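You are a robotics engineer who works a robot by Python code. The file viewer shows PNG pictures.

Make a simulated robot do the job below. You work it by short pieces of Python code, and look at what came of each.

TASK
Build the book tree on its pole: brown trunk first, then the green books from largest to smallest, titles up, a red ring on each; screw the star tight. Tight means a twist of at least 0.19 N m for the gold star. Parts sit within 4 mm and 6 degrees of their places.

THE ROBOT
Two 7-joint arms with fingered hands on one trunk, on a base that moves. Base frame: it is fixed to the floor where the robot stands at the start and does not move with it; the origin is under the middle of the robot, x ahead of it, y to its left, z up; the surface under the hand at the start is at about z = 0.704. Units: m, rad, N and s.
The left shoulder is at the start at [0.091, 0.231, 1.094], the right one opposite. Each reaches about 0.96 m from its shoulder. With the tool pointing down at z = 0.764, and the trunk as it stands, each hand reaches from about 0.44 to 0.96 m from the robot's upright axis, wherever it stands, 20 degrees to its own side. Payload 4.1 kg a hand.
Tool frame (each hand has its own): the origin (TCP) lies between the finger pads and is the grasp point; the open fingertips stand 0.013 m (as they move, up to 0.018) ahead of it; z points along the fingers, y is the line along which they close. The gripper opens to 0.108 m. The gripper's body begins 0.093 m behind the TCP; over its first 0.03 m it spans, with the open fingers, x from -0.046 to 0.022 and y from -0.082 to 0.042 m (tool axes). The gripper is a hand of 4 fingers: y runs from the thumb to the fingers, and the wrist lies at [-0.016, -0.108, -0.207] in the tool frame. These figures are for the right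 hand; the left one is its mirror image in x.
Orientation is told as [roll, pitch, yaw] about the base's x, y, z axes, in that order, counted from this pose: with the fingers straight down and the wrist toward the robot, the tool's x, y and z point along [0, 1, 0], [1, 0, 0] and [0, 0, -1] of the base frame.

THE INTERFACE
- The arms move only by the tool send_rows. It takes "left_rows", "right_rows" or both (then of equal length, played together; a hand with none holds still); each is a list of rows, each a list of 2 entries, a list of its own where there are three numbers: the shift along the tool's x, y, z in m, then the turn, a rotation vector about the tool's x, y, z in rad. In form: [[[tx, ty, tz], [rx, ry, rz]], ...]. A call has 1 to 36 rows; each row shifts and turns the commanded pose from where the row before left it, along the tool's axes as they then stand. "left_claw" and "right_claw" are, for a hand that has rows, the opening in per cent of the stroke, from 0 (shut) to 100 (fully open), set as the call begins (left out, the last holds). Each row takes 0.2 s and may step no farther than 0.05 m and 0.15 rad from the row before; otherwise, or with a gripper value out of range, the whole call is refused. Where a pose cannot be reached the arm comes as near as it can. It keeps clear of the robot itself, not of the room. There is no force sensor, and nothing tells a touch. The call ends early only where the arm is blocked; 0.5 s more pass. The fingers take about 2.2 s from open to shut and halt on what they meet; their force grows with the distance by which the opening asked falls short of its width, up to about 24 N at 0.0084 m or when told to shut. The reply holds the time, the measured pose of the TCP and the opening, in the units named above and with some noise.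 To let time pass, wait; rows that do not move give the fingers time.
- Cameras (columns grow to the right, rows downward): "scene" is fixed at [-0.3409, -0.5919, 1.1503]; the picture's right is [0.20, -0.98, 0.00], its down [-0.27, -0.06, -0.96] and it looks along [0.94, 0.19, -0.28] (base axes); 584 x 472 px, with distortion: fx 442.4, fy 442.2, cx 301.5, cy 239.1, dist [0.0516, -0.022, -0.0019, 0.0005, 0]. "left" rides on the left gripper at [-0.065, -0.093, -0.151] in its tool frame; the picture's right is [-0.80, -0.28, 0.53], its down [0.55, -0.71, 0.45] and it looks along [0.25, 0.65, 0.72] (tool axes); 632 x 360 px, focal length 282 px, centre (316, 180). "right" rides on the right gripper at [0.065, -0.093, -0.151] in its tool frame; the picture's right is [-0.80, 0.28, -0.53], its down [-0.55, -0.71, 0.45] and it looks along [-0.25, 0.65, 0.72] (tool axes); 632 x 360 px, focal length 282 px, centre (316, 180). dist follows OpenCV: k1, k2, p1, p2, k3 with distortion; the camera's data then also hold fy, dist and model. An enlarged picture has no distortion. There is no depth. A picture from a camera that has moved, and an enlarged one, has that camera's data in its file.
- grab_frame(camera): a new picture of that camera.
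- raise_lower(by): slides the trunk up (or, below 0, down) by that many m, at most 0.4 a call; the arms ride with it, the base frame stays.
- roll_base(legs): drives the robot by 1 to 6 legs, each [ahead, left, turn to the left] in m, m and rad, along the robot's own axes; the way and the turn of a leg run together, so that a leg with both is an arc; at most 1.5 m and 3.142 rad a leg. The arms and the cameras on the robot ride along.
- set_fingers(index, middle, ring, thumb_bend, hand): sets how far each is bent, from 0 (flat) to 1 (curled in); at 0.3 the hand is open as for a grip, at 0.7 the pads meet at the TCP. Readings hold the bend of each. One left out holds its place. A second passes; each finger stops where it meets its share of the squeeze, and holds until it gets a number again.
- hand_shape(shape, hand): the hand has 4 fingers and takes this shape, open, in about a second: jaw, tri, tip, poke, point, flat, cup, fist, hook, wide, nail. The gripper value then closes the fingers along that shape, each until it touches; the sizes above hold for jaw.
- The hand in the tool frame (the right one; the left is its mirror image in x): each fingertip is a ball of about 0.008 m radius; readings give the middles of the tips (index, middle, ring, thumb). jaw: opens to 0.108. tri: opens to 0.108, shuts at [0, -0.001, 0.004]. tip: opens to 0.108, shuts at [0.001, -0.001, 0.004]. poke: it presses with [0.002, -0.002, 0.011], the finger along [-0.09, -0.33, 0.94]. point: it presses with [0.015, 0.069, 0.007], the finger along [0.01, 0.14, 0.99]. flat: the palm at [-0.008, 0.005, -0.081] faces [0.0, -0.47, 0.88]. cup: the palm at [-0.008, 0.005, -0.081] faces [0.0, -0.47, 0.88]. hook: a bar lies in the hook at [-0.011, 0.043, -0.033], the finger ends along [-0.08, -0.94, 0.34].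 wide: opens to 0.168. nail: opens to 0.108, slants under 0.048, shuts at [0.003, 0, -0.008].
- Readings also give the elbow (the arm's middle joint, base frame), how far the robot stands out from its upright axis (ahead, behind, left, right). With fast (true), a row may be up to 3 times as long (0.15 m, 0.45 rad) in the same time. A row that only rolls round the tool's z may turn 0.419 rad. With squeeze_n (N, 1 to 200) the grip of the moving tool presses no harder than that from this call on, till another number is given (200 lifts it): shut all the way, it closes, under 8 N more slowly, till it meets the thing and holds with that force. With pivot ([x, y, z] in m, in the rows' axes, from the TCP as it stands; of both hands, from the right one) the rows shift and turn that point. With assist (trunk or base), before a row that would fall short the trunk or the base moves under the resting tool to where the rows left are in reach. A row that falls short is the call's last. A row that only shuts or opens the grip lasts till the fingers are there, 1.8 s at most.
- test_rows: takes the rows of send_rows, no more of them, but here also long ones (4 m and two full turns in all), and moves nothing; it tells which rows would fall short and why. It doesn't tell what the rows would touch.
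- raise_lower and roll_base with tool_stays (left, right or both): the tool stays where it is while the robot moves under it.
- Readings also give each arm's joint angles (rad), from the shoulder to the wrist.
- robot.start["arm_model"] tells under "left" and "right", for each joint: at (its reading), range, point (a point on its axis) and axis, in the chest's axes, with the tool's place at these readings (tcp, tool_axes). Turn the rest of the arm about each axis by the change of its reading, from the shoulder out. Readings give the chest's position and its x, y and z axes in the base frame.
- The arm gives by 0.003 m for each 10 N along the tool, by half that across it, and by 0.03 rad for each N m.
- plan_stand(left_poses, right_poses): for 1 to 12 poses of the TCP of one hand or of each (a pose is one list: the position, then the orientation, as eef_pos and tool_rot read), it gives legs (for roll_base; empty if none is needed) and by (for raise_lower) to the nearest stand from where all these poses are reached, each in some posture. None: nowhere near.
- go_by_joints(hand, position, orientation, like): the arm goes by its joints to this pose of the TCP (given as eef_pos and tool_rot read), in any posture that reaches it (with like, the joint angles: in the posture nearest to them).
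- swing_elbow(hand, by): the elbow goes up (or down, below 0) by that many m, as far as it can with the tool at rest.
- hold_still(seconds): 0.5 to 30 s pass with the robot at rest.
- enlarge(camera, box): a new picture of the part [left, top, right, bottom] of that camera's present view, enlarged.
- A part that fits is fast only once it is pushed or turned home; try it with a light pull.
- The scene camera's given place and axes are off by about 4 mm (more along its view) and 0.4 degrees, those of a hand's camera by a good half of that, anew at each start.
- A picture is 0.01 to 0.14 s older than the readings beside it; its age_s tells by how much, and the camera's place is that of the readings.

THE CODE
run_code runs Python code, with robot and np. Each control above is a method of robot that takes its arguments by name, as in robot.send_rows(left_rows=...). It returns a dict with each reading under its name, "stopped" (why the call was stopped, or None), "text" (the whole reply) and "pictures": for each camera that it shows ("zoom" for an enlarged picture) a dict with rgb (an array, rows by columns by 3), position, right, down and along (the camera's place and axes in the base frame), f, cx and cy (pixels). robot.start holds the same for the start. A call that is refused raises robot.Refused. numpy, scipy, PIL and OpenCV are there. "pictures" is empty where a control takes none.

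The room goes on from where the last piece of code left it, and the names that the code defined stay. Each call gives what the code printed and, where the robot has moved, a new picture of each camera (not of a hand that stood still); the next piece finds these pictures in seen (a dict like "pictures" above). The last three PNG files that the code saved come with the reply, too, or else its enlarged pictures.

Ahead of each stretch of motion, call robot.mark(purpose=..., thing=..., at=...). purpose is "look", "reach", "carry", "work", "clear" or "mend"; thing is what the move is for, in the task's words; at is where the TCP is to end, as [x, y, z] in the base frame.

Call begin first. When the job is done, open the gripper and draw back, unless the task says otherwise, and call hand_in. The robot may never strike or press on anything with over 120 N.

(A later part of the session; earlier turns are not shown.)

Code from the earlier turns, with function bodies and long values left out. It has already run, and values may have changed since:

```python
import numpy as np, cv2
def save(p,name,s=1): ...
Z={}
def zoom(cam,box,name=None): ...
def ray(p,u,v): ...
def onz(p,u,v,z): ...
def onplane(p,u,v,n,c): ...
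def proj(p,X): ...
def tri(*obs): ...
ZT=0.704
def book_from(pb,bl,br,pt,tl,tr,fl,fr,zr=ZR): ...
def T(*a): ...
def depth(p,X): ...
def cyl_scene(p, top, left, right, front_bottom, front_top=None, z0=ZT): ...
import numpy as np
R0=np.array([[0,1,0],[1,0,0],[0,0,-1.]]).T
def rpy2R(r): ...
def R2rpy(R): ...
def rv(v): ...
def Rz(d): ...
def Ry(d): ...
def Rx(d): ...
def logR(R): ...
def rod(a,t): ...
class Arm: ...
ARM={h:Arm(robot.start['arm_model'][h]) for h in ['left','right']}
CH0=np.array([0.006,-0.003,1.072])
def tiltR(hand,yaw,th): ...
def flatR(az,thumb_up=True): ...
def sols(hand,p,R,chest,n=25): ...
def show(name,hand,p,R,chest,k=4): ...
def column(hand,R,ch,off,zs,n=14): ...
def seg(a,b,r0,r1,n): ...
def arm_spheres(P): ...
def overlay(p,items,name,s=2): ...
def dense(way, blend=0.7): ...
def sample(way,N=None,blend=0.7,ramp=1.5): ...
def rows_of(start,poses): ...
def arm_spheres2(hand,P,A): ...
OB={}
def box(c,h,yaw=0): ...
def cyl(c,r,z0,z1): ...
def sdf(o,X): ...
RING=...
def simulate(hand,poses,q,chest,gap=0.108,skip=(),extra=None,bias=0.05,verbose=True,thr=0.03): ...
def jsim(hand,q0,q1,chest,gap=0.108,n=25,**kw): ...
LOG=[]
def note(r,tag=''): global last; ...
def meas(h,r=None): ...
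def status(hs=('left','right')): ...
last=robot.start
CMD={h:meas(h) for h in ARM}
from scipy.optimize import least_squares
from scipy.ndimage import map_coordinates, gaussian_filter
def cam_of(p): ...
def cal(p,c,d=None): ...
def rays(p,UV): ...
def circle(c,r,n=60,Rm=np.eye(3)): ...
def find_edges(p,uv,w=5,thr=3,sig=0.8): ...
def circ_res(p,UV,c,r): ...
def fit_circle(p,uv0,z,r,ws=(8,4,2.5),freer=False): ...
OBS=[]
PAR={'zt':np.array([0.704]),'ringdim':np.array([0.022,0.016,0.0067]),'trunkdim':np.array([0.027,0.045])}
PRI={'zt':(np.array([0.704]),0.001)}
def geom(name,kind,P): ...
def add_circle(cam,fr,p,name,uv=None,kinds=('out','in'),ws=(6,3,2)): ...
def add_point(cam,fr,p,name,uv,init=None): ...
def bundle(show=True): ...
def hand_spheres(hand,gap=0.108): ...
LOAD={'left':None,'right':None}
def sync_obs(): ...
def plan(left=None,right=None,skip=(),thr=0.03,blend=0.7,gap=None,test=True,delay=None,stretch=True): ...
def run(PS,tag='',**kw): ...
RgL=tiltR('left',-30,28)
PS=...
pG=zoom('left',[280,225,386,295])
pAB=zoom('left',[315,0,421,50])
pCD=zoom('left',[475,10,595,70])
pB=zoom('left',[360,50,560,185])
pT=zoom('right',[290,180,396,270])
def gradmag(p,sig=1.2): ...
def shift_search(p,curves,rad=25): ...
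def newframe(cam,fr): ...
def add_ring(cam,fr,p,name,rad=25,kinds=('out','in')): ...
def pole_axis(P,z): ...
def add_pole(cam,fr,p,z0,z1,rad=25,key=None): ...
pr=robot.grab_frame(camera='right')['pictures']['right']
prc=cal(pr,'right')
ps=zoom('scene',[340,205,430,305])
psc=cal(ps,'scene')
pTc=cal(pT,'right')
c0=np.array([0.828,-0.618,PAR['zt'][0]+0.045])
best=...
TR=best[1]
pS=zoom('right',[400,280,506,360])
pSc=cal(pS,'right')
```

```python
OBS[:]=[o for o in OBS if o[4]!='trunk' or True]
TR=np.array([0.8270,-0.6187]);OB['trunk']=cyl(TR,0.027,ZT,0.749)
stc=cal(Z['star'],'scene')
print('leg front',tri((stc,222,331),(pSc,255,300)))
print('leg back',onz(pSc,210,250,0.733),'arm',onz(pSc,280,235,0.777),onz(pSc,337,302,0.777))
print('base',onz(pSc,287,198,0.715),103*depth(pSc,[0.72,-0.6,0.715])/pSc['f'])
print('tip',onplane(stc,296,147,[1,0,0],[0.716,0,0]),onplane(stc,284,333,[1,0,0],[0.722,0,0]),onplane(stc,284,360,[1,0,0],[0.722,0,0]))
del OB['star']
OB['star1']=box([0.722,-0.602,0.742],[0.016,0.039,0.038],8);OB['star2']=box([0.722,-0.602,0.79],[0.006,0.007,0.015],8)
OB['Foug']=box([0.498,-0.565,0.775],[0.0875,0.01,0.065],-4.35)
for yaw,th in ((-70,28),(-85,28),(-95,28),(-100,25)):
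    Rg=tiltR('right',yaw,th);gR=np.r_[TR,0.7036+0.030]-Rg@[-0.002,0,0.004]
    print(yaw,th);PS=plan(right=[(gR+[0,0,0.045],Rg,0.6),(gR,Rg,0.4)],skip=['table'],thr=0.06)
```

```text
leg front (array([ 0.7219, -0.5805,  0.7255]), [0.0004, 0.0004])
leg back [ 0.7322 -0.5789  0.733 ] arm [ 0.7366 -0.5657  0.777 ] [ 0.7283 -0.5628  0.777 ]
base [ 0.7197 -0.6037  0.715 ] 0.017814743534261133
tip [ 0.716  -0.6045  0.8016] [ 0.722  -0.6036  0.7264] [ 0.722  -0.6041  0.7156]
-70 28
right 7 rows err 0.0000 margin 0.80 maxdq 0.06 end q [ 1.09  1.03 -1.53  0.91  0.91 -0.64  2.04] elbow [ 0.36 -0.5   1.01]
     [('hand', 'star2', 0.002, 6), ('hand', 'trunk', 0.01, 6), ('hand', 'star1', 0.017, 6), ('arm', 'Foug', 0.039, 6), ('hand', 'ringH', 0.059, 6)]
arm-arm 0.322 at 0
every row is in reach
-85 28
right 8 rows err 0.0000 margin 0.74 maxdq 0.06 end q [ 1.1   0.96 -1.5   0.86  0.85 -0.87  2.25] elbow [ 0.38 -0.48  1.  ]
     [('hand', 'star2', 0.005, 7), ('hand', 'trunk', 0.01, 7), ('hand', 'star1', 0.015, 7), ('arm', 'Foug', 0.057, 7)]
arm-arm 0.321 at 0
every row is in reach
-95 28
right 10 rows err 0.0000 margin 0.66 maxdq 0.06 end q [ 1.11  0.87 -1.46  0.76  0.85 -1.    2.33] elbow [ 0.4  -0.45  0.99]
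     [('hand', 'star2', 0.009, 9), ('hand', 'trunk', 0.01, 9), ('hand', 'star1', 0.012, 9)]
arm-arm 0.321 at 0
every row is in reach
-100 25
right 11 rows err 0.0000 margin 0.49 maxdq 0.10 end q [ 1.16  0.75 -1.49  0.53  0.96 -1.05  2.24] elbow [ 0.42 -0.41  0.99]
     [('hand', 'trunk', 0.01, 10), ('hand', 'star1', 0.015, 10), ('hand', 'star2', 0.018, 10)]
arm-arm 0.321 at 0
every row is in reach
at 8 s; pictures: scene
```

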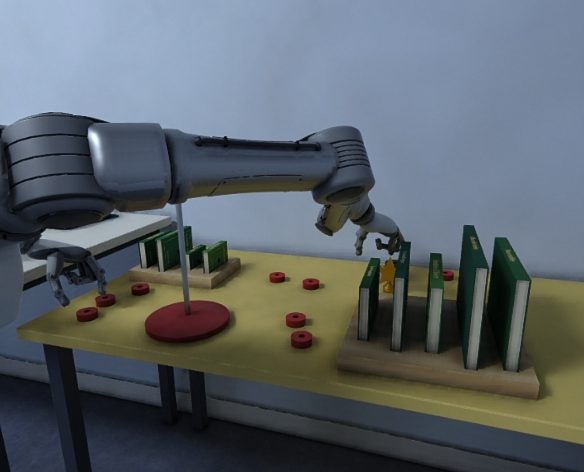

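```python
CMD['left']=(CMD['left'][0],R0@rpy2R([0.001,0.002,0]).T@CMD['left'][1])
def rebase(*hs):
    for h in hs: CMD[h]=(meas(h)[0],CMD[h][1])
rebase('left','right')
ZT=0.7038
Rg=tiltR('right',-90,25);gR=np.r_[TR,ZT+0.031]-Rg@[-0.002,0,0.004]
gL=np.r_[PAR['ringG'],ZT+0.0105]-RgL@[0.0015,0.0006,0.004]
PS=plan(right=[(gR+[0,0,0.045],Rg,0.6),(gR,Rg,0.4)],left=[(gL+[0,0,0.025],RgL,0.5),(gL,RgL,0.3)],skip=['table'],thr=0.03,test=False)
robot.mark(purpose='reach',thing='brown trunk (right hand) and first red ring (left hand)',at=gR.tolist())
run(PS,'g1')
```

```text
left 9 rows err 0.0000 margin 0.42 maxdq 0.01 end q [ 0.98  1.06 -1.32  2.04 -2.08  0.54 -2.2 ] elbow [0.34 0.52 1.  ]
     [('hand', 'ringF', 0.008, 8), ('hand', 'ringG', 0.009, 7)]
right 9 rows err 0.0000 margin 0.71 maxdq 0.07 end q [ 1.14  0.88 -1.51  0.75  0.92 -0.96  2.21] elbow [ 0.4  -0.45  1.  ]
     [('hand', 'trunk', 0.01, 8), ('hand', 'star2', 0.014, 8), ('hand', 'star1', 0.02, 8)]
arm-arm 0.322 at 0
left [0.4614 0.0581 0.7192] [-0.49  -0.002 -0.525] gap 0.0626 q [ 0.93  1.06 -1.27  2.04 -2.08  0.56 -2.23] elbow [0.33 0.52 0.98]
    off cmd [ 0.7 -2.3  0.7] [-0.12 -0.06 -0.08]
right [ 0.826  -0.6176  0.7386] [ 0.435  0.    -1.567] gap 0.0735 q [ 1.19  0.92 -1.66  0.82  0.99 -0.92  2.28] elbow [ 0.4  -0.46  1.02]
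    off cmd [-1.1  1.1 -0.7] [-0.    0.08  0.22]
t 10.4 chest [0.0049, -0.0006, 1.072] base [0.0023, 0.003, -0.002]
at 10 s; pictures: scene, right, left
```

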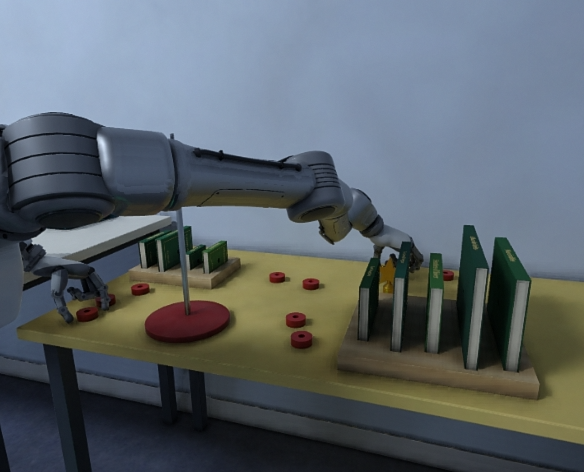

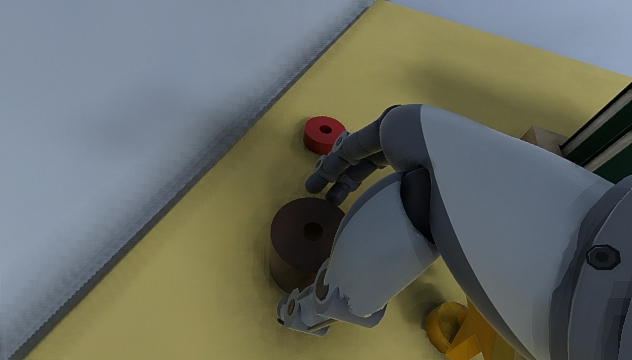

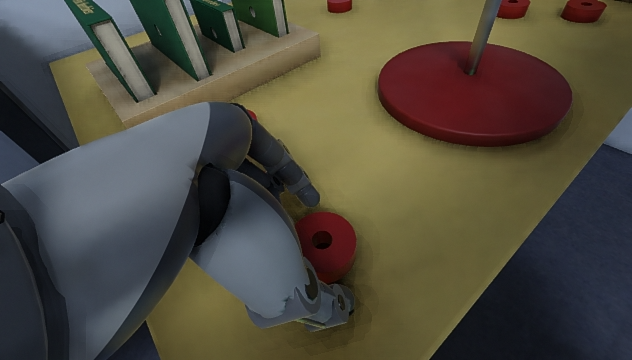

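```python
pG=zoom('left',[270,195,400,290]);pT=zoom('right',[250,185,390,300]);pH=zoom('right',[280,105,386,165])
PAR['trunk2']=TR.copy()
_geom=geom
def geom(name,kind,P):
    zt=P['zt'][0]
    if name.startswith('ring'): return np.r_[P[name],zt+P['ringdim'][1]],P['ringdim'][0 if kind=='out' else 2]
    if name.startswith('trunk'): return np.r_[P[name],zt+P['trunkdim'][1]],(P['trunkdim'][0] if kind=='out' else P['ringdim'][2])
add_ring('left','g1',pG,'ringG');add_ring('right','g1',pT,'trunk2');add_ring('right','g1',pH,'ringH')
pB=zoom('left',[420,0,550,80]);add_pole('left','g1',pB,0.735,0.775)
add_point('scene','s',ps,'trunk2top',(683/2,547/2),np.r_[TR,0.749])
OBS.pop();PAR.pop('trunk2top')
bundle(False)
for k in ['zt','ringG','trunk2','pole','cam_left','cam_right']+[k for k in PAR if k.startswith('fr_')]: print(k,np.round(PAR[k]*1000,1))
for h,n,z in (('left','ringG',0.0105),('right','trunk2',0.031)):
    p,R=meas(h);print(h,'part in tool',R.T@(np.r_[PAR[n],PAR['zt'][0]+z]-p),last[h+'_fingertips'])
```

```text
left g1 ringG out [0.4619 0.0599 0.7196] 0.0219 43 
left g1 ringG in [0.4619 0.0599 0.7196] 0.0067 60 
right g1 trunk2 out [ 0.8249 -0.6182  0.7485] 0.0268 36 
right g1 trunk2 in [ 0.8249 -0.6182  0.7485] 0.0067 60 
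right g1 ringH out [ 0.8488 -0.7542  0.7196] 0.0218 52 
right g1 ringH in [ 0.8488 -0.7543  0.7196] 0.0067 61 
pole left g1 [  3 -23] [30, 30] [[2.7 2.4]]
zt [703.5]
ringG [460.6  59.6]
trunk2 [ 826.6 -618.1]
pole [ 473.3 -175.2]
cam_left [-2.4 -0.8  1.8  2.5 -1.5 -1.8]
cam_right [-0.3 -0.2  0.9  0.8  3.2  0.4]
fr_startright [-0.   0.  -0.1  0.5 -0.   0.4]
fr_tright [ 0.4  0.2  0.2 -0.9  1.6 -0.1]
fr_startleft [-0.1  0.3  0.2 -0.7 -0.7  0.8]
fr_p1left [-0.3 -0.4 -0.   1.5  0.  -0.3]
fr_p1right [-0. -0.  0.  0.  0.  0.]
fr_g1left [ 0.5  0.1 -0.2 -0.2  0.4 -0.8]
fr_g1right [-0.6 -0.3 -0.2  0.5 -0.9 -0.2]
left part in tool [ 0.0033 -0.0015  0.0041] [[0.0001, 0.0387, 0.004], [0.0102, -0.005, -0.0507], [0.0261, -0.0073, -0.0599], [0.0038, -0.0374, 0.0035]]
right part in tool [-0.0012  0.0005  0.0039] [[0.0085, 0.0437, 0.0044], [-0.0098, 0.0438, 0.0034], [-0.0271, -0.0075, -0.0602], [-0.0049, -0.0437, 0.0024]]
at 10 s; pictures: 052_zoom.png, 053_zoom.png, 054_zoom.png
```

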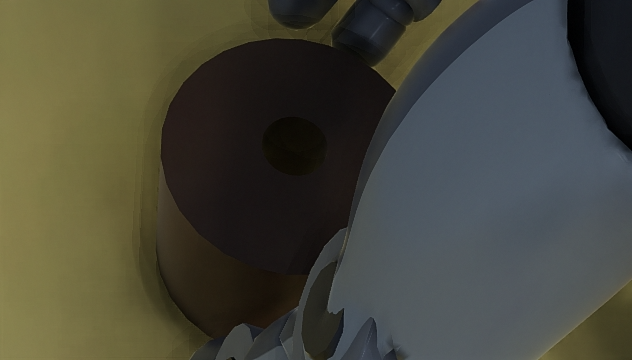

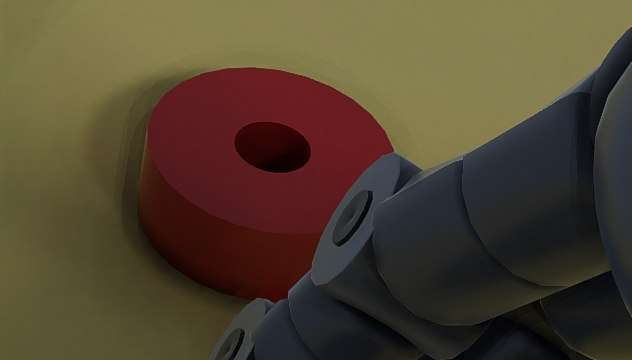

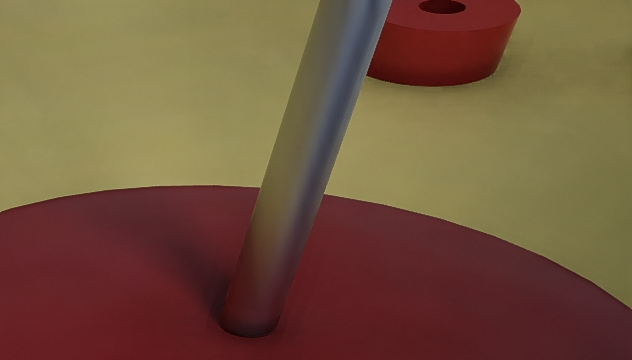

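```python
Z0=[[0,0,0],[0,0,0]]
note(robot.send_rows(left_rows=[Z0],right_rows=[Z0],left_claw=0,right_claw=0,squeeze_n=12),'c1')
status();print(last['left_fingertips'],last['right_fingertips'],last['left_bend'],last['right_bend']);print(last['text'][:200])
```

```text
left [0.4615 0.0584 0.7189] [-0.489 -0.001 -0.524] gap 0.0343 q [ 0.93  1.06 -1.27  2.04 -2.08  0.56 -2.23] elbow [0.33 0.52 0.98]
    off cmd [ 0.8 -2.   0.4] [-0.04 -0.04 -0.02]
right [ 0.8262 -0.6176  0.739 ] [ 0.435 -0.002 -1.567] gap 0.0439 q [ 1.19  0.92 -1.66  0.82  0.99 -0.92  2.28] elbow [ 0.39 -0.46  1.02]
    off cmd [-0.9  1.1 -0.3] [-0.11  0.08  0.22]
t 12.5 chest [0.0049, -0.0006, 1.072] base [0.0023, 0.003, -0.002]
[[-0.0011, 0.0221, 0.0053], [0.0089, -0.0042, -0.0575], [0.0265, -0.0065, -0.066], [0.0025, -0.0299, 0.003]] [[0.009, 0.0278, 0.0046], [-0.0108, 0.0295, 0.0035], [-0.0272, -0.0074, -0.0665], [-0.0028, -0.0334, 0.0038]] [0.59, 0.97, 0.99, 0.55] [0.55, 0.54, 0.99, 0.54]
time_s: 12.5
left_eef_pos: [0.4615, 0.0584, 0.7189]
left_tool_rot: [-0.489, -0.001, -0.524]
left_finger_gap: 0.0343
left_shape: tip
left_bend: [0.59, 0.97, 0.99, 0.55]
left_fingertips: [[-0.0011, 0.02
at 13 s; pictures: scene, right, left
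```

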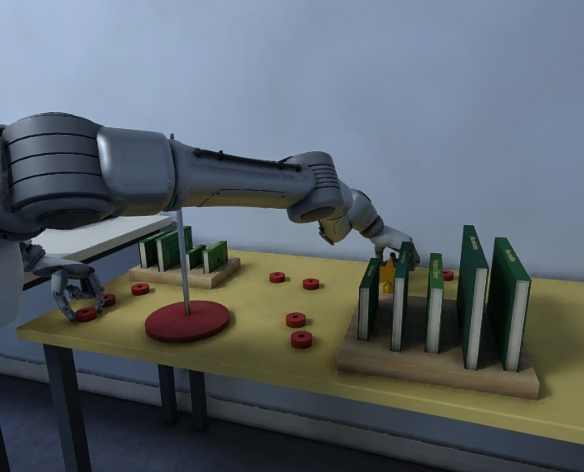

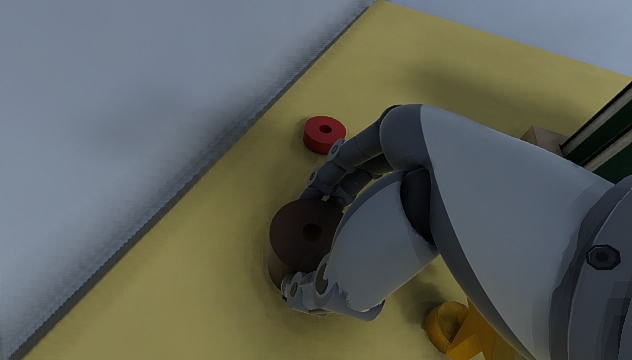

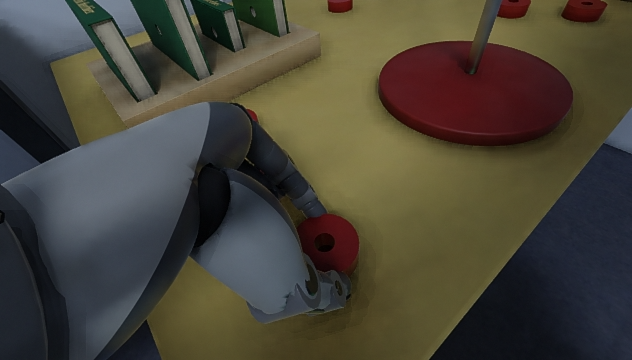

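```python
for k in ('trunk','ringG'): OB.pop(k)
POLE=np.array([0.4733,-0.1752,1.104]);OB['pole']=cyl(POLE,0.006,ZT,1.104);OB['base']=cyl(POLE,0.09,ZT,0.724)
LOAD['right']=(np.array([[0,0,0.012]]),np.array([0.034]));LOAD['left']=(np.array([[0,0,0.006]]),np.array([0.023]))
WAIT_L=(np.array([0.47,0.08,1.11]),tiltR('left',-45,28))
PS=plan(right=[(gR+[0,0,0.08],Rg,0.6),(np.array([0.78,-0.56,0.93]),tiltR('right',-70,25)),(np.array([0.66,-0.42,1.08]),tiltR('right',-25,25))],left=[(gL+[0,0,0.06],RgL,0.6),WAIT_L],skip=['table'],thr=0.05)
for h in ARM:
    q=np.array(last[h+'_joint angles']);q,_=simulate(h,PS[h],q,CH0,verbose=False)
    for s in np.linspace(0,1,8): q,e,P=ARM[h].ik(*PS[h][-1],q,CH0+s*np.array([-0.04,-0.19,0]),bias=0.05)
    print(h,np.round(q,2),e,P[3])
```

```text
left 14 rows err 0.0000 margin 0.26 maxdq 0.13 end q [ 1.45  1.22 -0.91  1.88 -1.04  1.13 -2.74] elbow [0.34 0.52 1.16]
     [('hand', 'ringF', 0.014, 0), ('load', 'ringF', 0.031, 0)]
right 14 rows err 0.0000 margin 0.58 maxdq 0.17 end q [ 1.51  1.67 -1.27  1.94  1.47 -1.    1.32] elbow [ 0.2  -0.58  1.2 ]
     [('hand', 'star2', 0.019, 0), ('hand', 'star1', 0.024, 0)]
arm-arm 0.317 at 13
every row is in reach
left [ 0.95  1.02 -0.02  1.56 -1.29  1.85 -3.  ] 2.9693043615241222e-05 [0.3021 0.329  1.0158]
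right [ 1.6   1.3  -1.26  2.    1.23 -1.21  1.75] 3.5381349433238557e-06 [ 0.2853 -0.7112  1.1979]
at 13 s; pictures: scene
```

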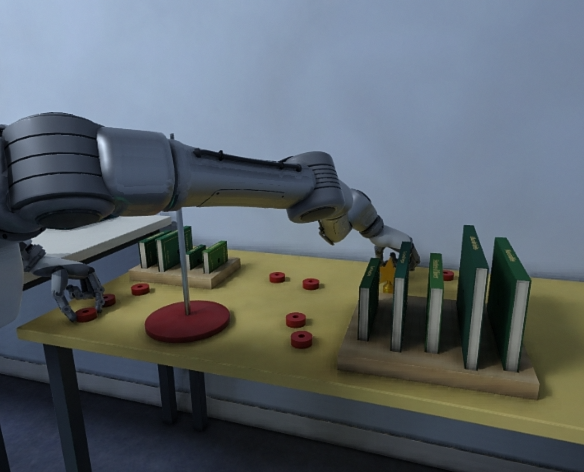

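```python
CAMT={'right':(np.array([0.065,-0.093,-0.151]),None),'left':(np.array([-0.065,-0.093,-0.151]),None)}
for h in ARM:
    p,R=meas(h);pic=seen[h];CAMT[h]=(R.T@(pic['position']-p),R.T@np.c_[pic['right'],pic['down'],pic['along']])
def virt(h,p,R):
    M=R@CAMT[h][1];return cal(dict(position=p+R@CAMT[h][0],right=M[:,0],down=M[:,1],along=M[:,2],f=281.9,cx=316,cy=180),h)
ch=CH0+[-0.04,-0.19,0]
for pos,yaw in (([0.43,0.08,1.11],-20),([0.45,0.07,1.12],-25),([0.42,0.06,1.11],-15)):
    W=(np.array(pos),tiltR('left',yaw,28));print(proj(virt('left',*W),[POLE,POLE-[0,0,0.3]]))
    PS=plan(left=[(gL+[0,0,0.06],RgL,0.6),W],skip=['table'],test=False)
    q,_=simulate('left',PS['left'],np.array(last['left_joint angles']),CH0,verbose=False)
    for s in np.linspace(0,1,8): q,e,P=ARM['left'].ik(*W,q,CH0+s*np.array([-0.04,-0.19,0]),bias=0.05)
    print(np.round(q,2),e,P[3])
```

```text
[[491.1465  75.5881]
 [430.9896 226.9718]]
left 12 rows err 0.0000 margin 0.26 maxdq 0.09 end q [ 1.59  1.37 -0.93  2.16 -1.32  1.07 -2.04] elbow [0.3  0.54 1.21]
     [('hand', 'ringF', 0.015, 0)]
arm-arm 0.318 at 11
[ 1.11  1.79 -0.76  1.94 -0.89  1.04 -2.86] 2.8011738805650497e-05 [0.1079 0.4086 1.189 ]
[[479.312   88.4433]
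 [424.6626 233.2065]]
left 12 rows err 0.0000 margin 0.31 maxdq 0.10 end q [ 1.59  1.31 -0.95  2.06 -1.26  1.07 -2.2 ] elbow [0.32 0.53 1.2 ]
     [('hand', 'ringF', 0.016, 0)]
arm-arm 0.318 at 11
[ 1.13  1.65 -0.71  1.84 -0.93  1.15 -2.88] 2.328798895924219e-05 [0.1548 0.4041 1.1679]
[[491.6199  85.3479]
 [429.8915 235.8608]]
left 12 rows err 0.0000 margin 0.22 maxdq 0.09 end q [ 1.64  1.31 -0.91  2.21 -1.42  1.14 -1.81] elbow [0.32 0.52 1.22]
     [('hand', 'ringF', 0.015, 0)]
arm-arm 0.318 at 11
[ 1.18  1.81 -0.78  2.03 -0.98  1.   -2.66] 2.0709319828970638e-05 [0.1035 0.4073 1.1957]
at 13 s; pictures: none, as the robot has not moved
```

```python
WAIT_L=(np.array([0.43,0.055,1.11]),tiltR('left',-15,28))
PS=plan(right=[(gR+[0,0,0.08],Rg,0.6),(np.array([0.78,-0.56,0.93]),tiltR('right',-70,25)),(np.array([0.66,-0.42,1.08]),tiltR('right',-25,25))],left=[(gL+[0,0,0.06],RgL,0.6),WAIT_L],skip=['table'],thr=0.05,test=False)
robot.mark(purpose='carry',thing='brown trunk',at=[0.473,-0.175,1.15])
run(PS,'lift1')
print(last['left_fingertips'],last['right_fingertips'])
```

```text
left 14 rows err 0.0000 margin 0.24 maxdq 0.07 end q [ 1.65  1.28 -0.93  2.18 -1.43  1.14 -1.82] elbow [0.32 0.51 1.22]
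     [('hand', 'ringF', 0.014, 0), ('load', 'ringF', 0.031, 0)]
right 14 rows err 0.0000 margin 0.58 maxdq 0.17 end q [ 1.51  1.67 -1.27  1.94  1.47 -1.    1.32] elbow [ 0.2  -0.58  1.2 ]
     [('hand', 'star2', 0.019, 0), ('hand', 'star1', 0.024, 0)]
arm-arm 0.316 at 13
left [0.432  0.0551 1.1093] [-0.487 -0.001 -0.264] gap 0.0348 q [ 1.61  1.28 -0.88  2.19 -1.45  1.16 -1.81] elbow [0.32 0.51 1.21]
    off cmd [ 2.   0.1 -0.7] [ 0.08 -0.08 -0.13]
right [ 0.6589 -0.4214  1.0828] [ 0.437  0.003 -0.435] gap 0.0431 q [ 1.67  1.69 -1.45  1.96  1.48 -0.96  1.33] elbow [ 0.19 -0.58  1.21]
    off cmd [-1.1 -1.4  2.8] [0.11 0.14 0.08]
t 16.6 chest [0.0028, -0.0011, 1.0731] base [0.0023, 0.003, -0.002]
[[0.0004, 0.0225, 0.0037], [0.0089, -0.0013, -0.0632], [0.0271, -0.0043, -0.07], [0.0025, -0.0299, 0.003]] [[0.0087, 0.0285, 0.0054], [-0.009, 0.0293, 0.0035], [-0.0268, -0.0037, -0.0712], [-0.0033, -0.0318, 0.0029]]
at 17 s; pictures: scene, right, left
```

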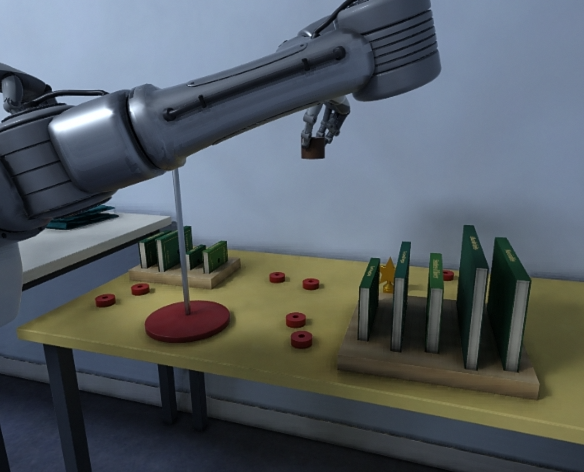

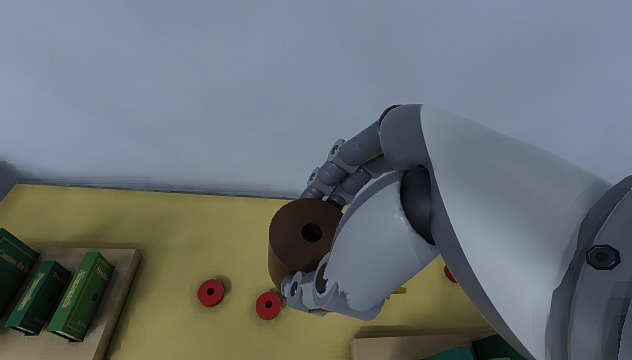

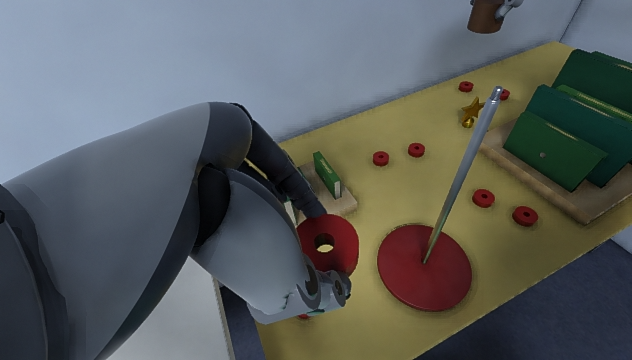

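```python
pP=zoom('left',[440,72,546,132]);pAB=zoom('left',[350,125,456,185]);pCD=zoom('left',[455,178,561,238]);pR=zoom('left',[470,40,632,230])
prAB=zoom('right',[185,265,291,325])
RING['I']=tuple(onz(cal(seen['left'],'left'),503,95,0.7195)[:2]);PAR['ringI']=np.array(RING['I']);print(RING['I'])
for p_,n in ((pAB,'A'),(pAB,'B'),(pCD,'C'),(pCD,'D'),(pP,'H')): add_ring('left','l1',p_,'ring'+n)
for n in 'AB': add_ring('right','l1',prAB,'ring'+n)
add_pole('left','l1',pP,1.05,1.085);add_pole('left','l1',pAB,0.86,0.95)
save(pP,'o1.png',2);save(pR,'o2.png',2)
```

```text
(np.float64(0.7393968381072606), np.float64(-0.7855088167605588))
left l1 ringA out [ 0.755  -0.3033  0.7195] 0.0219 59 
left l1 ringA in [ 0.7551 -0.3034  0.7195] 0.0067 61 
left l1 ringB out [ 0.7229 -0.4025  0.7195] 0.0219 60 
left l1 ringB in [ 0.723  -0.4025  0.7195] 0.0067 61 
left l1 ringC out [ 0.5127 -0.406   0.7195] 0.0219 56 
left l1 ringC in [ 0.5127 -0.406   0.7195] 0.0067 61 
left l1 ringD out [ 0.4311 -0.435   0.7195] 0.0219 59 
left l1 ringD in [ 0.4311 -0.4351  0.7195] 0.0067 61 
left l1 ringH out [ 0.8495 -0.7522  0.7195] 0.0218 60 
left l1 ringH in [ 0.8496 -0.7523  0.7195] 0.0066 61 
right l1 ringA out [ 0.7531 -0.3048  0.7195] 0.0218 60 
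right l1 ringA in [ 0.7531 -0.3048  0.7195] 0.0067 61 
right l1 ringB out [ 0.7215 -0.4039  0.7195] 0.0218 60 
right l1 ringB in [ 0.7215 -0.4038  0.7195] 0.0067 61 
pole left l1 [ 10 -22] [28, 29] [[-0.8 -1.2]]
Traceback (most recent call last):
  File "code34", line 6, in <module>
    add_pole('left','l1',pP,1.05,1.085);add_pole('left','l1',pAB,0.86,0.95)
                                        ~~~~~~~~^^^^^^^^^^^^^^^^^^^^^^^^^^^
  File "code24", line 33, in add_pole
    E=find_edges(pc,c+sh,3.5);d=cv2.fitLine(E.astype(np.float32),cv2.DIST_HUBER,0,0.01,0.01).ravel();res=(E-d[2:])@[d[1],-d[0]];Es.append(E[np.abs(res)<0.8])
                                ~~~~~~~~~~~^^^^^^^^^^^^^^^^^^^^^^^^^^^^^^^^^^^^^^^^^^^^^^^^^
cv2.error: OpenCV(4.12.0) /io/opencv/modules/imgproc/src/linefit.cpp:618: error: (-215:Assertion failed) npoints2 >= 0 || npoints3 >= 0 in function 'fitLine'
at 17 s; pictures: 063_zoom.png, 064_zoom.png, 065_zoom.png
```

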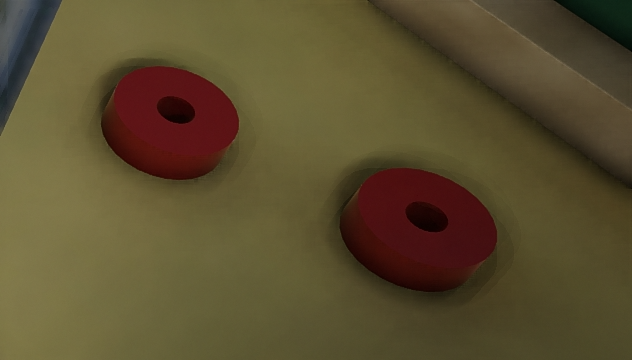

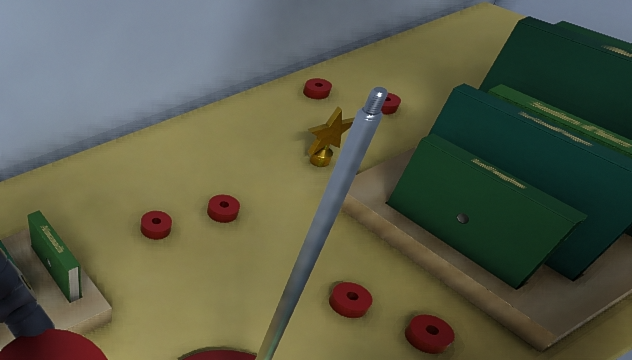

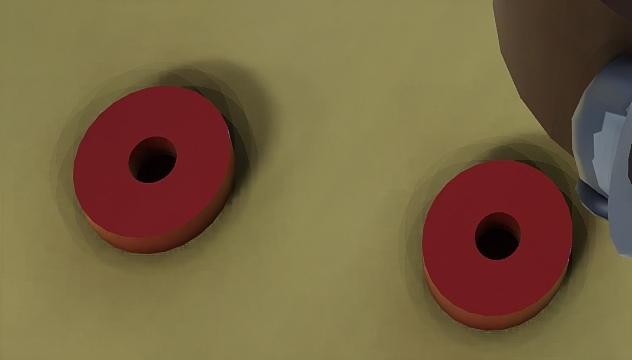

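```python
add_pole('left','l1',pR,0.80,0.98)
pK1=zoom('left',[490,95,632,200]);pK2=zoom('left',[526,40,632,125])
bundle(False)
for k in ['zt','pole','poletilt','cam_left','cam_right','cam_scene']+[k for k in PAR if k.startswith('fr_')]: print(k,np.round(PAR[k]*1000,1))
overlay(cal(pP,'left'),[('line',circle(np.r_[PAR['pole'],z],r)) for z,r in ((1.104,0.004),(1.09,0.006))],'o1.png',2);save(pK1,'o2.png',2);save(pK2,'o3.png',2)
```

```text
pole left l1 [  9 -24] [29, 28] [[1.1 0.1]]
zt [703.3]
pole [ 473.2 -175.2]
poletilt [-1.3 -0.9]
cam_left [-3.  -0.1  1.9  3.5 -0.7 -2. ]
cam_right [-0.1 -0.2  0.8  1.2  2.5  1.7]
cam_scene [-0.3  2.  -3.5  1.3  2.3  9.4]
fr_startright [-0.   0.2 -0.   0.2 -0.  -0.5]
fr_tright [ 0.5  0.2  0.3 -1.4  1.7 -0.2]
fr_startleft [-0.2  0.2  0.2 -0.5 -0.8  1.1]
fr_p1left [-0.3 -0.6 -0.1  0.8 -0.   0.1]
fr_p1right [ 0.  0.  0. -0. -0. -0.]
fr_g1left [ 0.5  0.  -0.4 -0.1  0.3 -0.7]
fr_g1right [-0.7 -0.1 -0.   0.1 -0.8 -0.3]
fr_l1left [ 0.   0.5  0.3  0.3  0.3 -0.8]
fr_l1right [-0.1 -0.6 -0.3  1.2 -0.3  1.4]
at 17 s; pictures: o1.png, o2.png, o3.png
```

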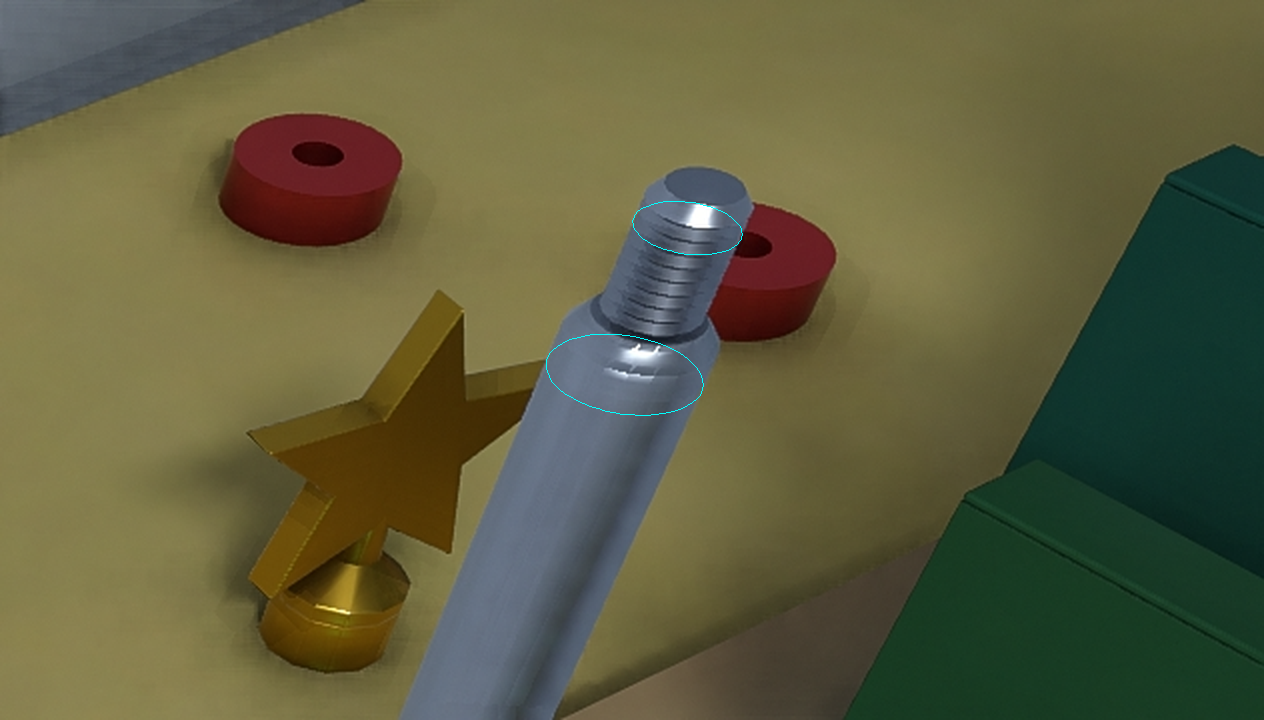

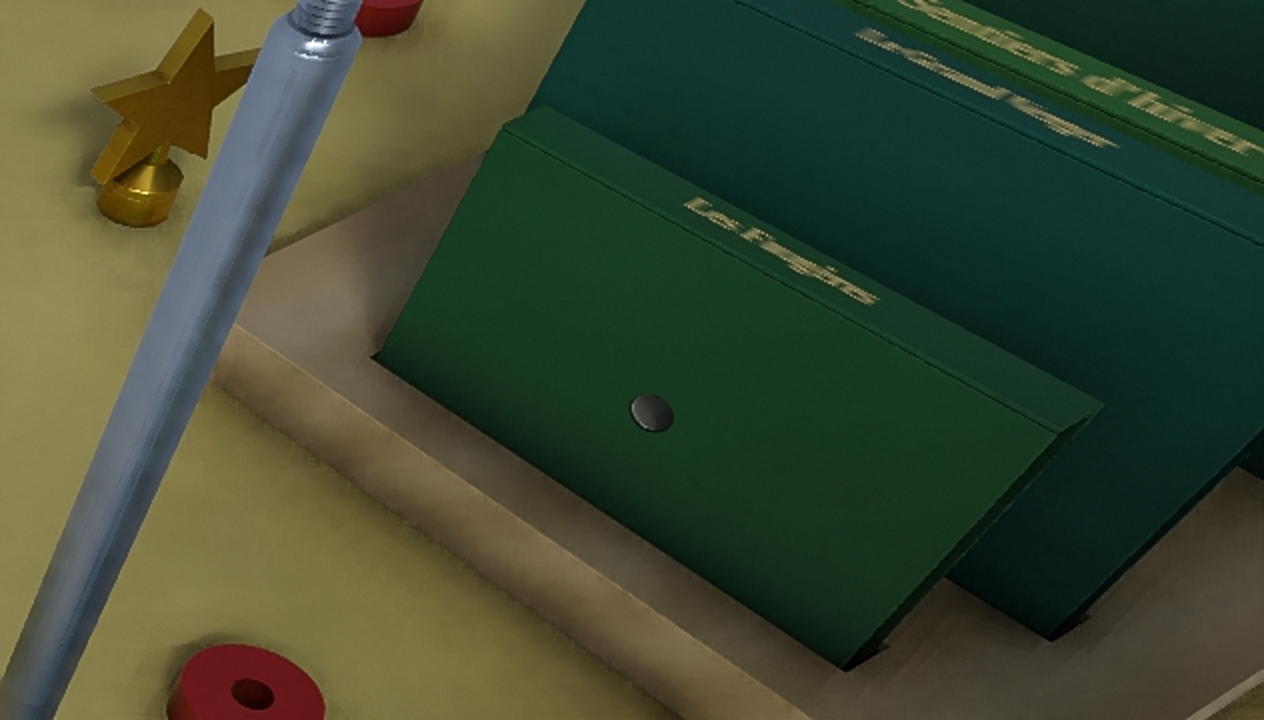

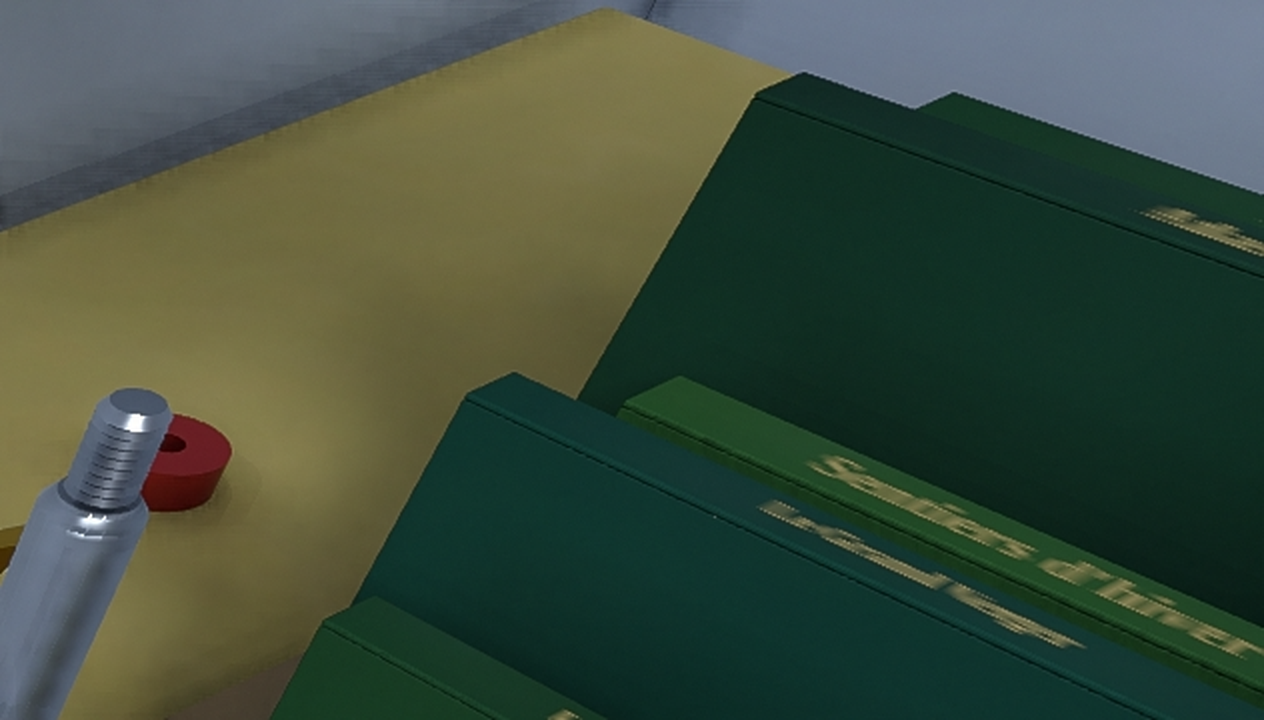

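```python
def h2(u,v): return ((u+0.5)/2-0.5,(v+0.5)/2-0.5)
PAR['ptop']=np.array([1.108])
def add_ptop(cam,fr,p,uv):
    newframe(cam,fr);uv=np.array(uv,float)
    OBS.append((cam,fr,{k:v for k,v in p.items() if k!='rgb'},'fn','ptop',lambda pc,P:(proj(pc,pole_axis(P,P['ptop'])[0])-uv)/0.7))
add_ptop('left','l1',pP,h2(706,187));add_ptop('scene','s',Z['poletop'],(271,126.5))
PAR['ringI']=onz(cal(pP,'left'),*h2(747,245),0.7193)[:2];RING['I']=tuple(PAR['ringI']);OB['ringI']=cyl(RING['I'],0.022,ZT,ZT+0.016)
lc=cal(pK2,'left')
for nm,zs,us,ul in [('at1','R2',(132,52),(757,92)),('at2','R2',(183,55),(804,72)),('er2','R2',(353,120),(954,93)),('ve1','R1',(319,24),(467,394)),('ve2','R1',(351,25),(515,373)),('se1','R1',(421,66),(624,402)),('se2','R1',(462,68),(681,376))]:
    X,r=tri((cal(Z[zs],'scene'),*us),(lc,*h2(*ul)));print(nm,X,r)
lc1=cal(pK1,'left')
for nm,zs,us,ul in [('f1','R1',(206,84),(503,124)),('f2','R1',(239,85),(544,105)),('f3','R1',(162,192),(1062,428)),('f4','R1',(201,195),(1104,404)),('slot','R1',(156,384),(845,670))]:
    X,r=tri((cal(Z[zs],'scene'),*us),(lc1,*h2(*ul)));print(nm,X,r)
print('Foug hole',onplane(lc1,*h2(651,412),[0.076,0.997,0],[0.585,-0.562,0]))
bundle(False);print(PAR['pole'],PAR['ptop'],PAR['ringI'])
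robot.mark(purpose='carry',thing='brown trunk',at=[0.473,-0.175,1.15])
note(robot.roll_base(legs=[[-0.04,-0.19,0]],tool_stays='both'),'roll');status()
```

```text
at1 [ 0.6187 -0.7507  0.9122] [0.0002, 0.0002]
at2 [ 0.6169 -0.77    0.9123] [0.0001, 0.0001]
er2 [ 0.599  -0.8317  0.893 ] [0.0004, 0.0004]
ve1 [ 0.6031 -0.6259  0.874 ] [0.0001, 0.0001]
ve2 [ 0.6014 -0.6441  0.8744] [0.0003, 0.0003]
se1 [ 0.5865 -0.6844  0.8562] [0.0, 0.0]
se2 [ 0.5843 -0.707   0.8567] [0.0002, 0.0002]
f1 [ 0.5849 -0.5616  0.8391] [0.0004, 0.0004]
f2 [ 0.5833 -0.5808  0.8396] [0.0001, 0.0001]
f3 [ 0.4115 -0.5478  0.8393] [0.0006, 0.0006]
f4 [ 0.4102 -0.5669  0.8392] [0.0002, 0.0002]
slot [ 0.4102 -0.5474  0.7326] [0.0, 0.0]
Foug hole [ 0.4988 -0.5554  0.7749]
[ 0.4731 -0.1751] [1.1073] [ 0.7499 -0.799 ]
left [0.4321 0.0548 1.1093] [-0.488  0.001 -0.265] gap 0.0351 q [ 1.16  1.76 -0.75  2.01 -1.02  1.01 -2.63] elbow [0.12 0.41 1.19]
    off cmd [ 2.1 -0.2 -0.7] [ 0.05  0.04 -0.18]
right [ 0.6571 -0.4216  1.0819] [ 0.433  0.    -0.436] gap 0.0432 q [ 1.75  1.33 -1.45  2.02  1.25 -1.11  1.78] elbow [ 0.27 -0.71  1.23]
    off cmd [-2.9 -1.6  1.9] [-0.17  0.08  0.02]
t 21.7 chest [-0.0363, -0.19, 1.0729] base [-0.0382, -0.1895, -0.003]
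at 22 s; pictures: scene
```

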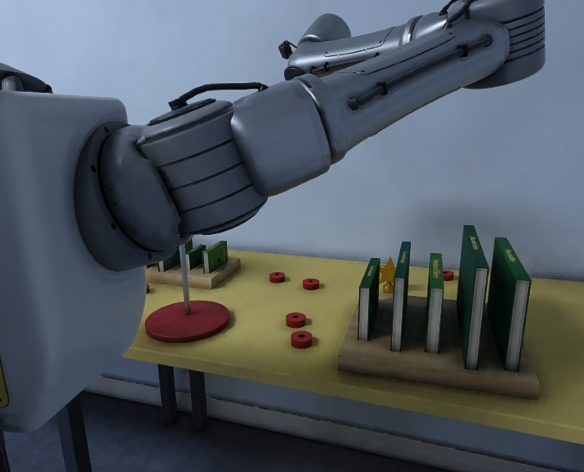

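```python
def toolcam(p,h):
    # calibrated camera of picture p expressed in the tool frame
    q=dict(p);M=CAMT[h][1];q['position']=CAMT[h][0];q['right'],q['down'],q['along']=M.T;return cal(q,h)
def circ_res3(p,UV,c,n,r):
    D=rays(p,UV);o=p['position'];X=o+D*(((c-o)@n)/(D@n))[:,None];v=X-c;v/=np.linalg.norm(v,axis=1)[:,None];Y=c+v*r
    m=np.cross(np.cross(n,v),D);m/=np.linalg.norm(m,axis=1)[:,None]
    return np.einsum('ij,ij->i',X-Y,m)/np.linalg.norm(Y-o,axis=1)*p['f']
def frame_n(n):
    a=np.cross([0,1,0.01],n);a/=np.linalg.norm(a);return np.c_[a,np.cross(n,a),n]
def inhand_round(h,c0,n0,ro,hgt,name='o1.png',sd_n=0.06,sd_c=0.003):
    p=toolcam(zoom(h,[262,185,368,290]),h);c=np.array(c0,float);n=np.array(n0,float);F0=frame_n(n);ri=0.0067
    sh=shift_search(p,[proj(p,circle(c,r,60,F0)) for r in(ro,ri)],40);c=onplane(p,*(proj(p,c)+sh),n,c);x=np.r_[c,0,0]
    for w in (7,4,2.5,2):
        F=frame_n(n);Eo=find_edges(p,proj(p,circle(c,ro,90,F)),w,thr=2);Ei=find_edges(p,proj(p,circle(c,ri,40,F)),min(w,4),thr=2)
        def f(x):
            nn=F0@np.r_[x[3:5],1];nn/=np.linalg.norm(nn)
            return np.r_[circ_res3(p,Eo,x[:3],nn,ro),circ_res3(p,Ei,x[:3],nn,ri),x[3:5]/sd_n,((x[:3]-c0)@n0)/sd_c]
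        s=least_squares(f,x,loss='cauchy',f_scale=0.7,x_scale=[1e-3]*3+[1e-2]*2);x=s.x;c=x[:3];n=F0@np.r_[x[3:5],1];n/=np.linalg.norm(n)
    F=frame_n(n);res=f(x)
    overlay(p,[('line',circle(c,ro,60,F)),('line',circle(c,ri,60,F)),('line',circle(c-n*hgt,ro,60,F),(255,255,0)),('line',circle(c-n*hgt,ri,60,F),(255,255,0))],name,2)
    print(h,'top centre',np.round(c*1000,1),'n',n,'tilt from prior %.1f deg'%np.degrees(np.arccos(min(1,n@n0))),'inliers',(np.abs(res[:len(Eo)])<1).sum(),(np.abs(res[len(Eo):-3])<1).sum())
    return c,n
pP=zoom('left',[440,72,546,132]);pCD=zoom('left',[455,178,561,238])
for p_,n in ((pCD,'C'),(pCD,'D'),(pP,'H')): add_ring('left','l2',p_,'ring'+n)
add_pole('left','l2',pP,1.05,1.085)
prAB=zoom('right',[185,265,291,325])
for n in 'AB': add_ring('right','l2',prAB,'ring'+n)
upR=Rg.T@[0,0,1];upL=RgL.T@[0,0,1]
cT,nT=inhand_round('right',np.array([-0.001,0,0.004])+upR*0.014,upR,0.0269,0.045,'o1.png')
cL,nL=inhand_round('left',np.array([0.002,-0.003,0.004])+upL*0.0055,upL,0.0219,0.016,'o2.png')
```

```text
left l2 ringC out [ 0.5133 -0.4057  0.7193] 0.0219 54 
left l2 ringC in [ 0.5133 -0.4058  0.7193] 0.0067 61 
left l2 ringD out [ 0.4316 -0.4349  0.7193] 0.0219 50 
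left l2 ringD in [ 0.4315 -0.435   0.7193] 0.0067 61 
left l2 ringH out [ 0.8505 -0.7521  0.7193] 0.0218 59 
left l2 ringH in [ 0.8506 -0.7522  0.7193] 0.0066 61 
pole left l2 [  5 -24] [29, 29] [[3.5 3.4]]
right l2 ringA out [ 0.7566 -0.3035  0.7193] 0.0219 60 
right l2 ringA in [ 0.7567 -0.3035  0.7193] 0.0067 61 
right l2 ringB out [ 0.7247 -0.4029  0.7193] 0.0219 59 
right l2 ringB in [ 0.7247 -0.4028  0.7193] 0.0067 61 
right top centre [ 4.4 -0.8 -9.2] n [ 0.4196 -0.0002 -0.9077] tilt from prior 0.2 deg inliers 56 41
left top centre [ 0.8 -3.9 -1.4] n [-0.4634 -0.0007 -0.8862] tilt from prior 0.4 deg inliers 55 40
at 22 s; pictures: o1.png, o2.png
```

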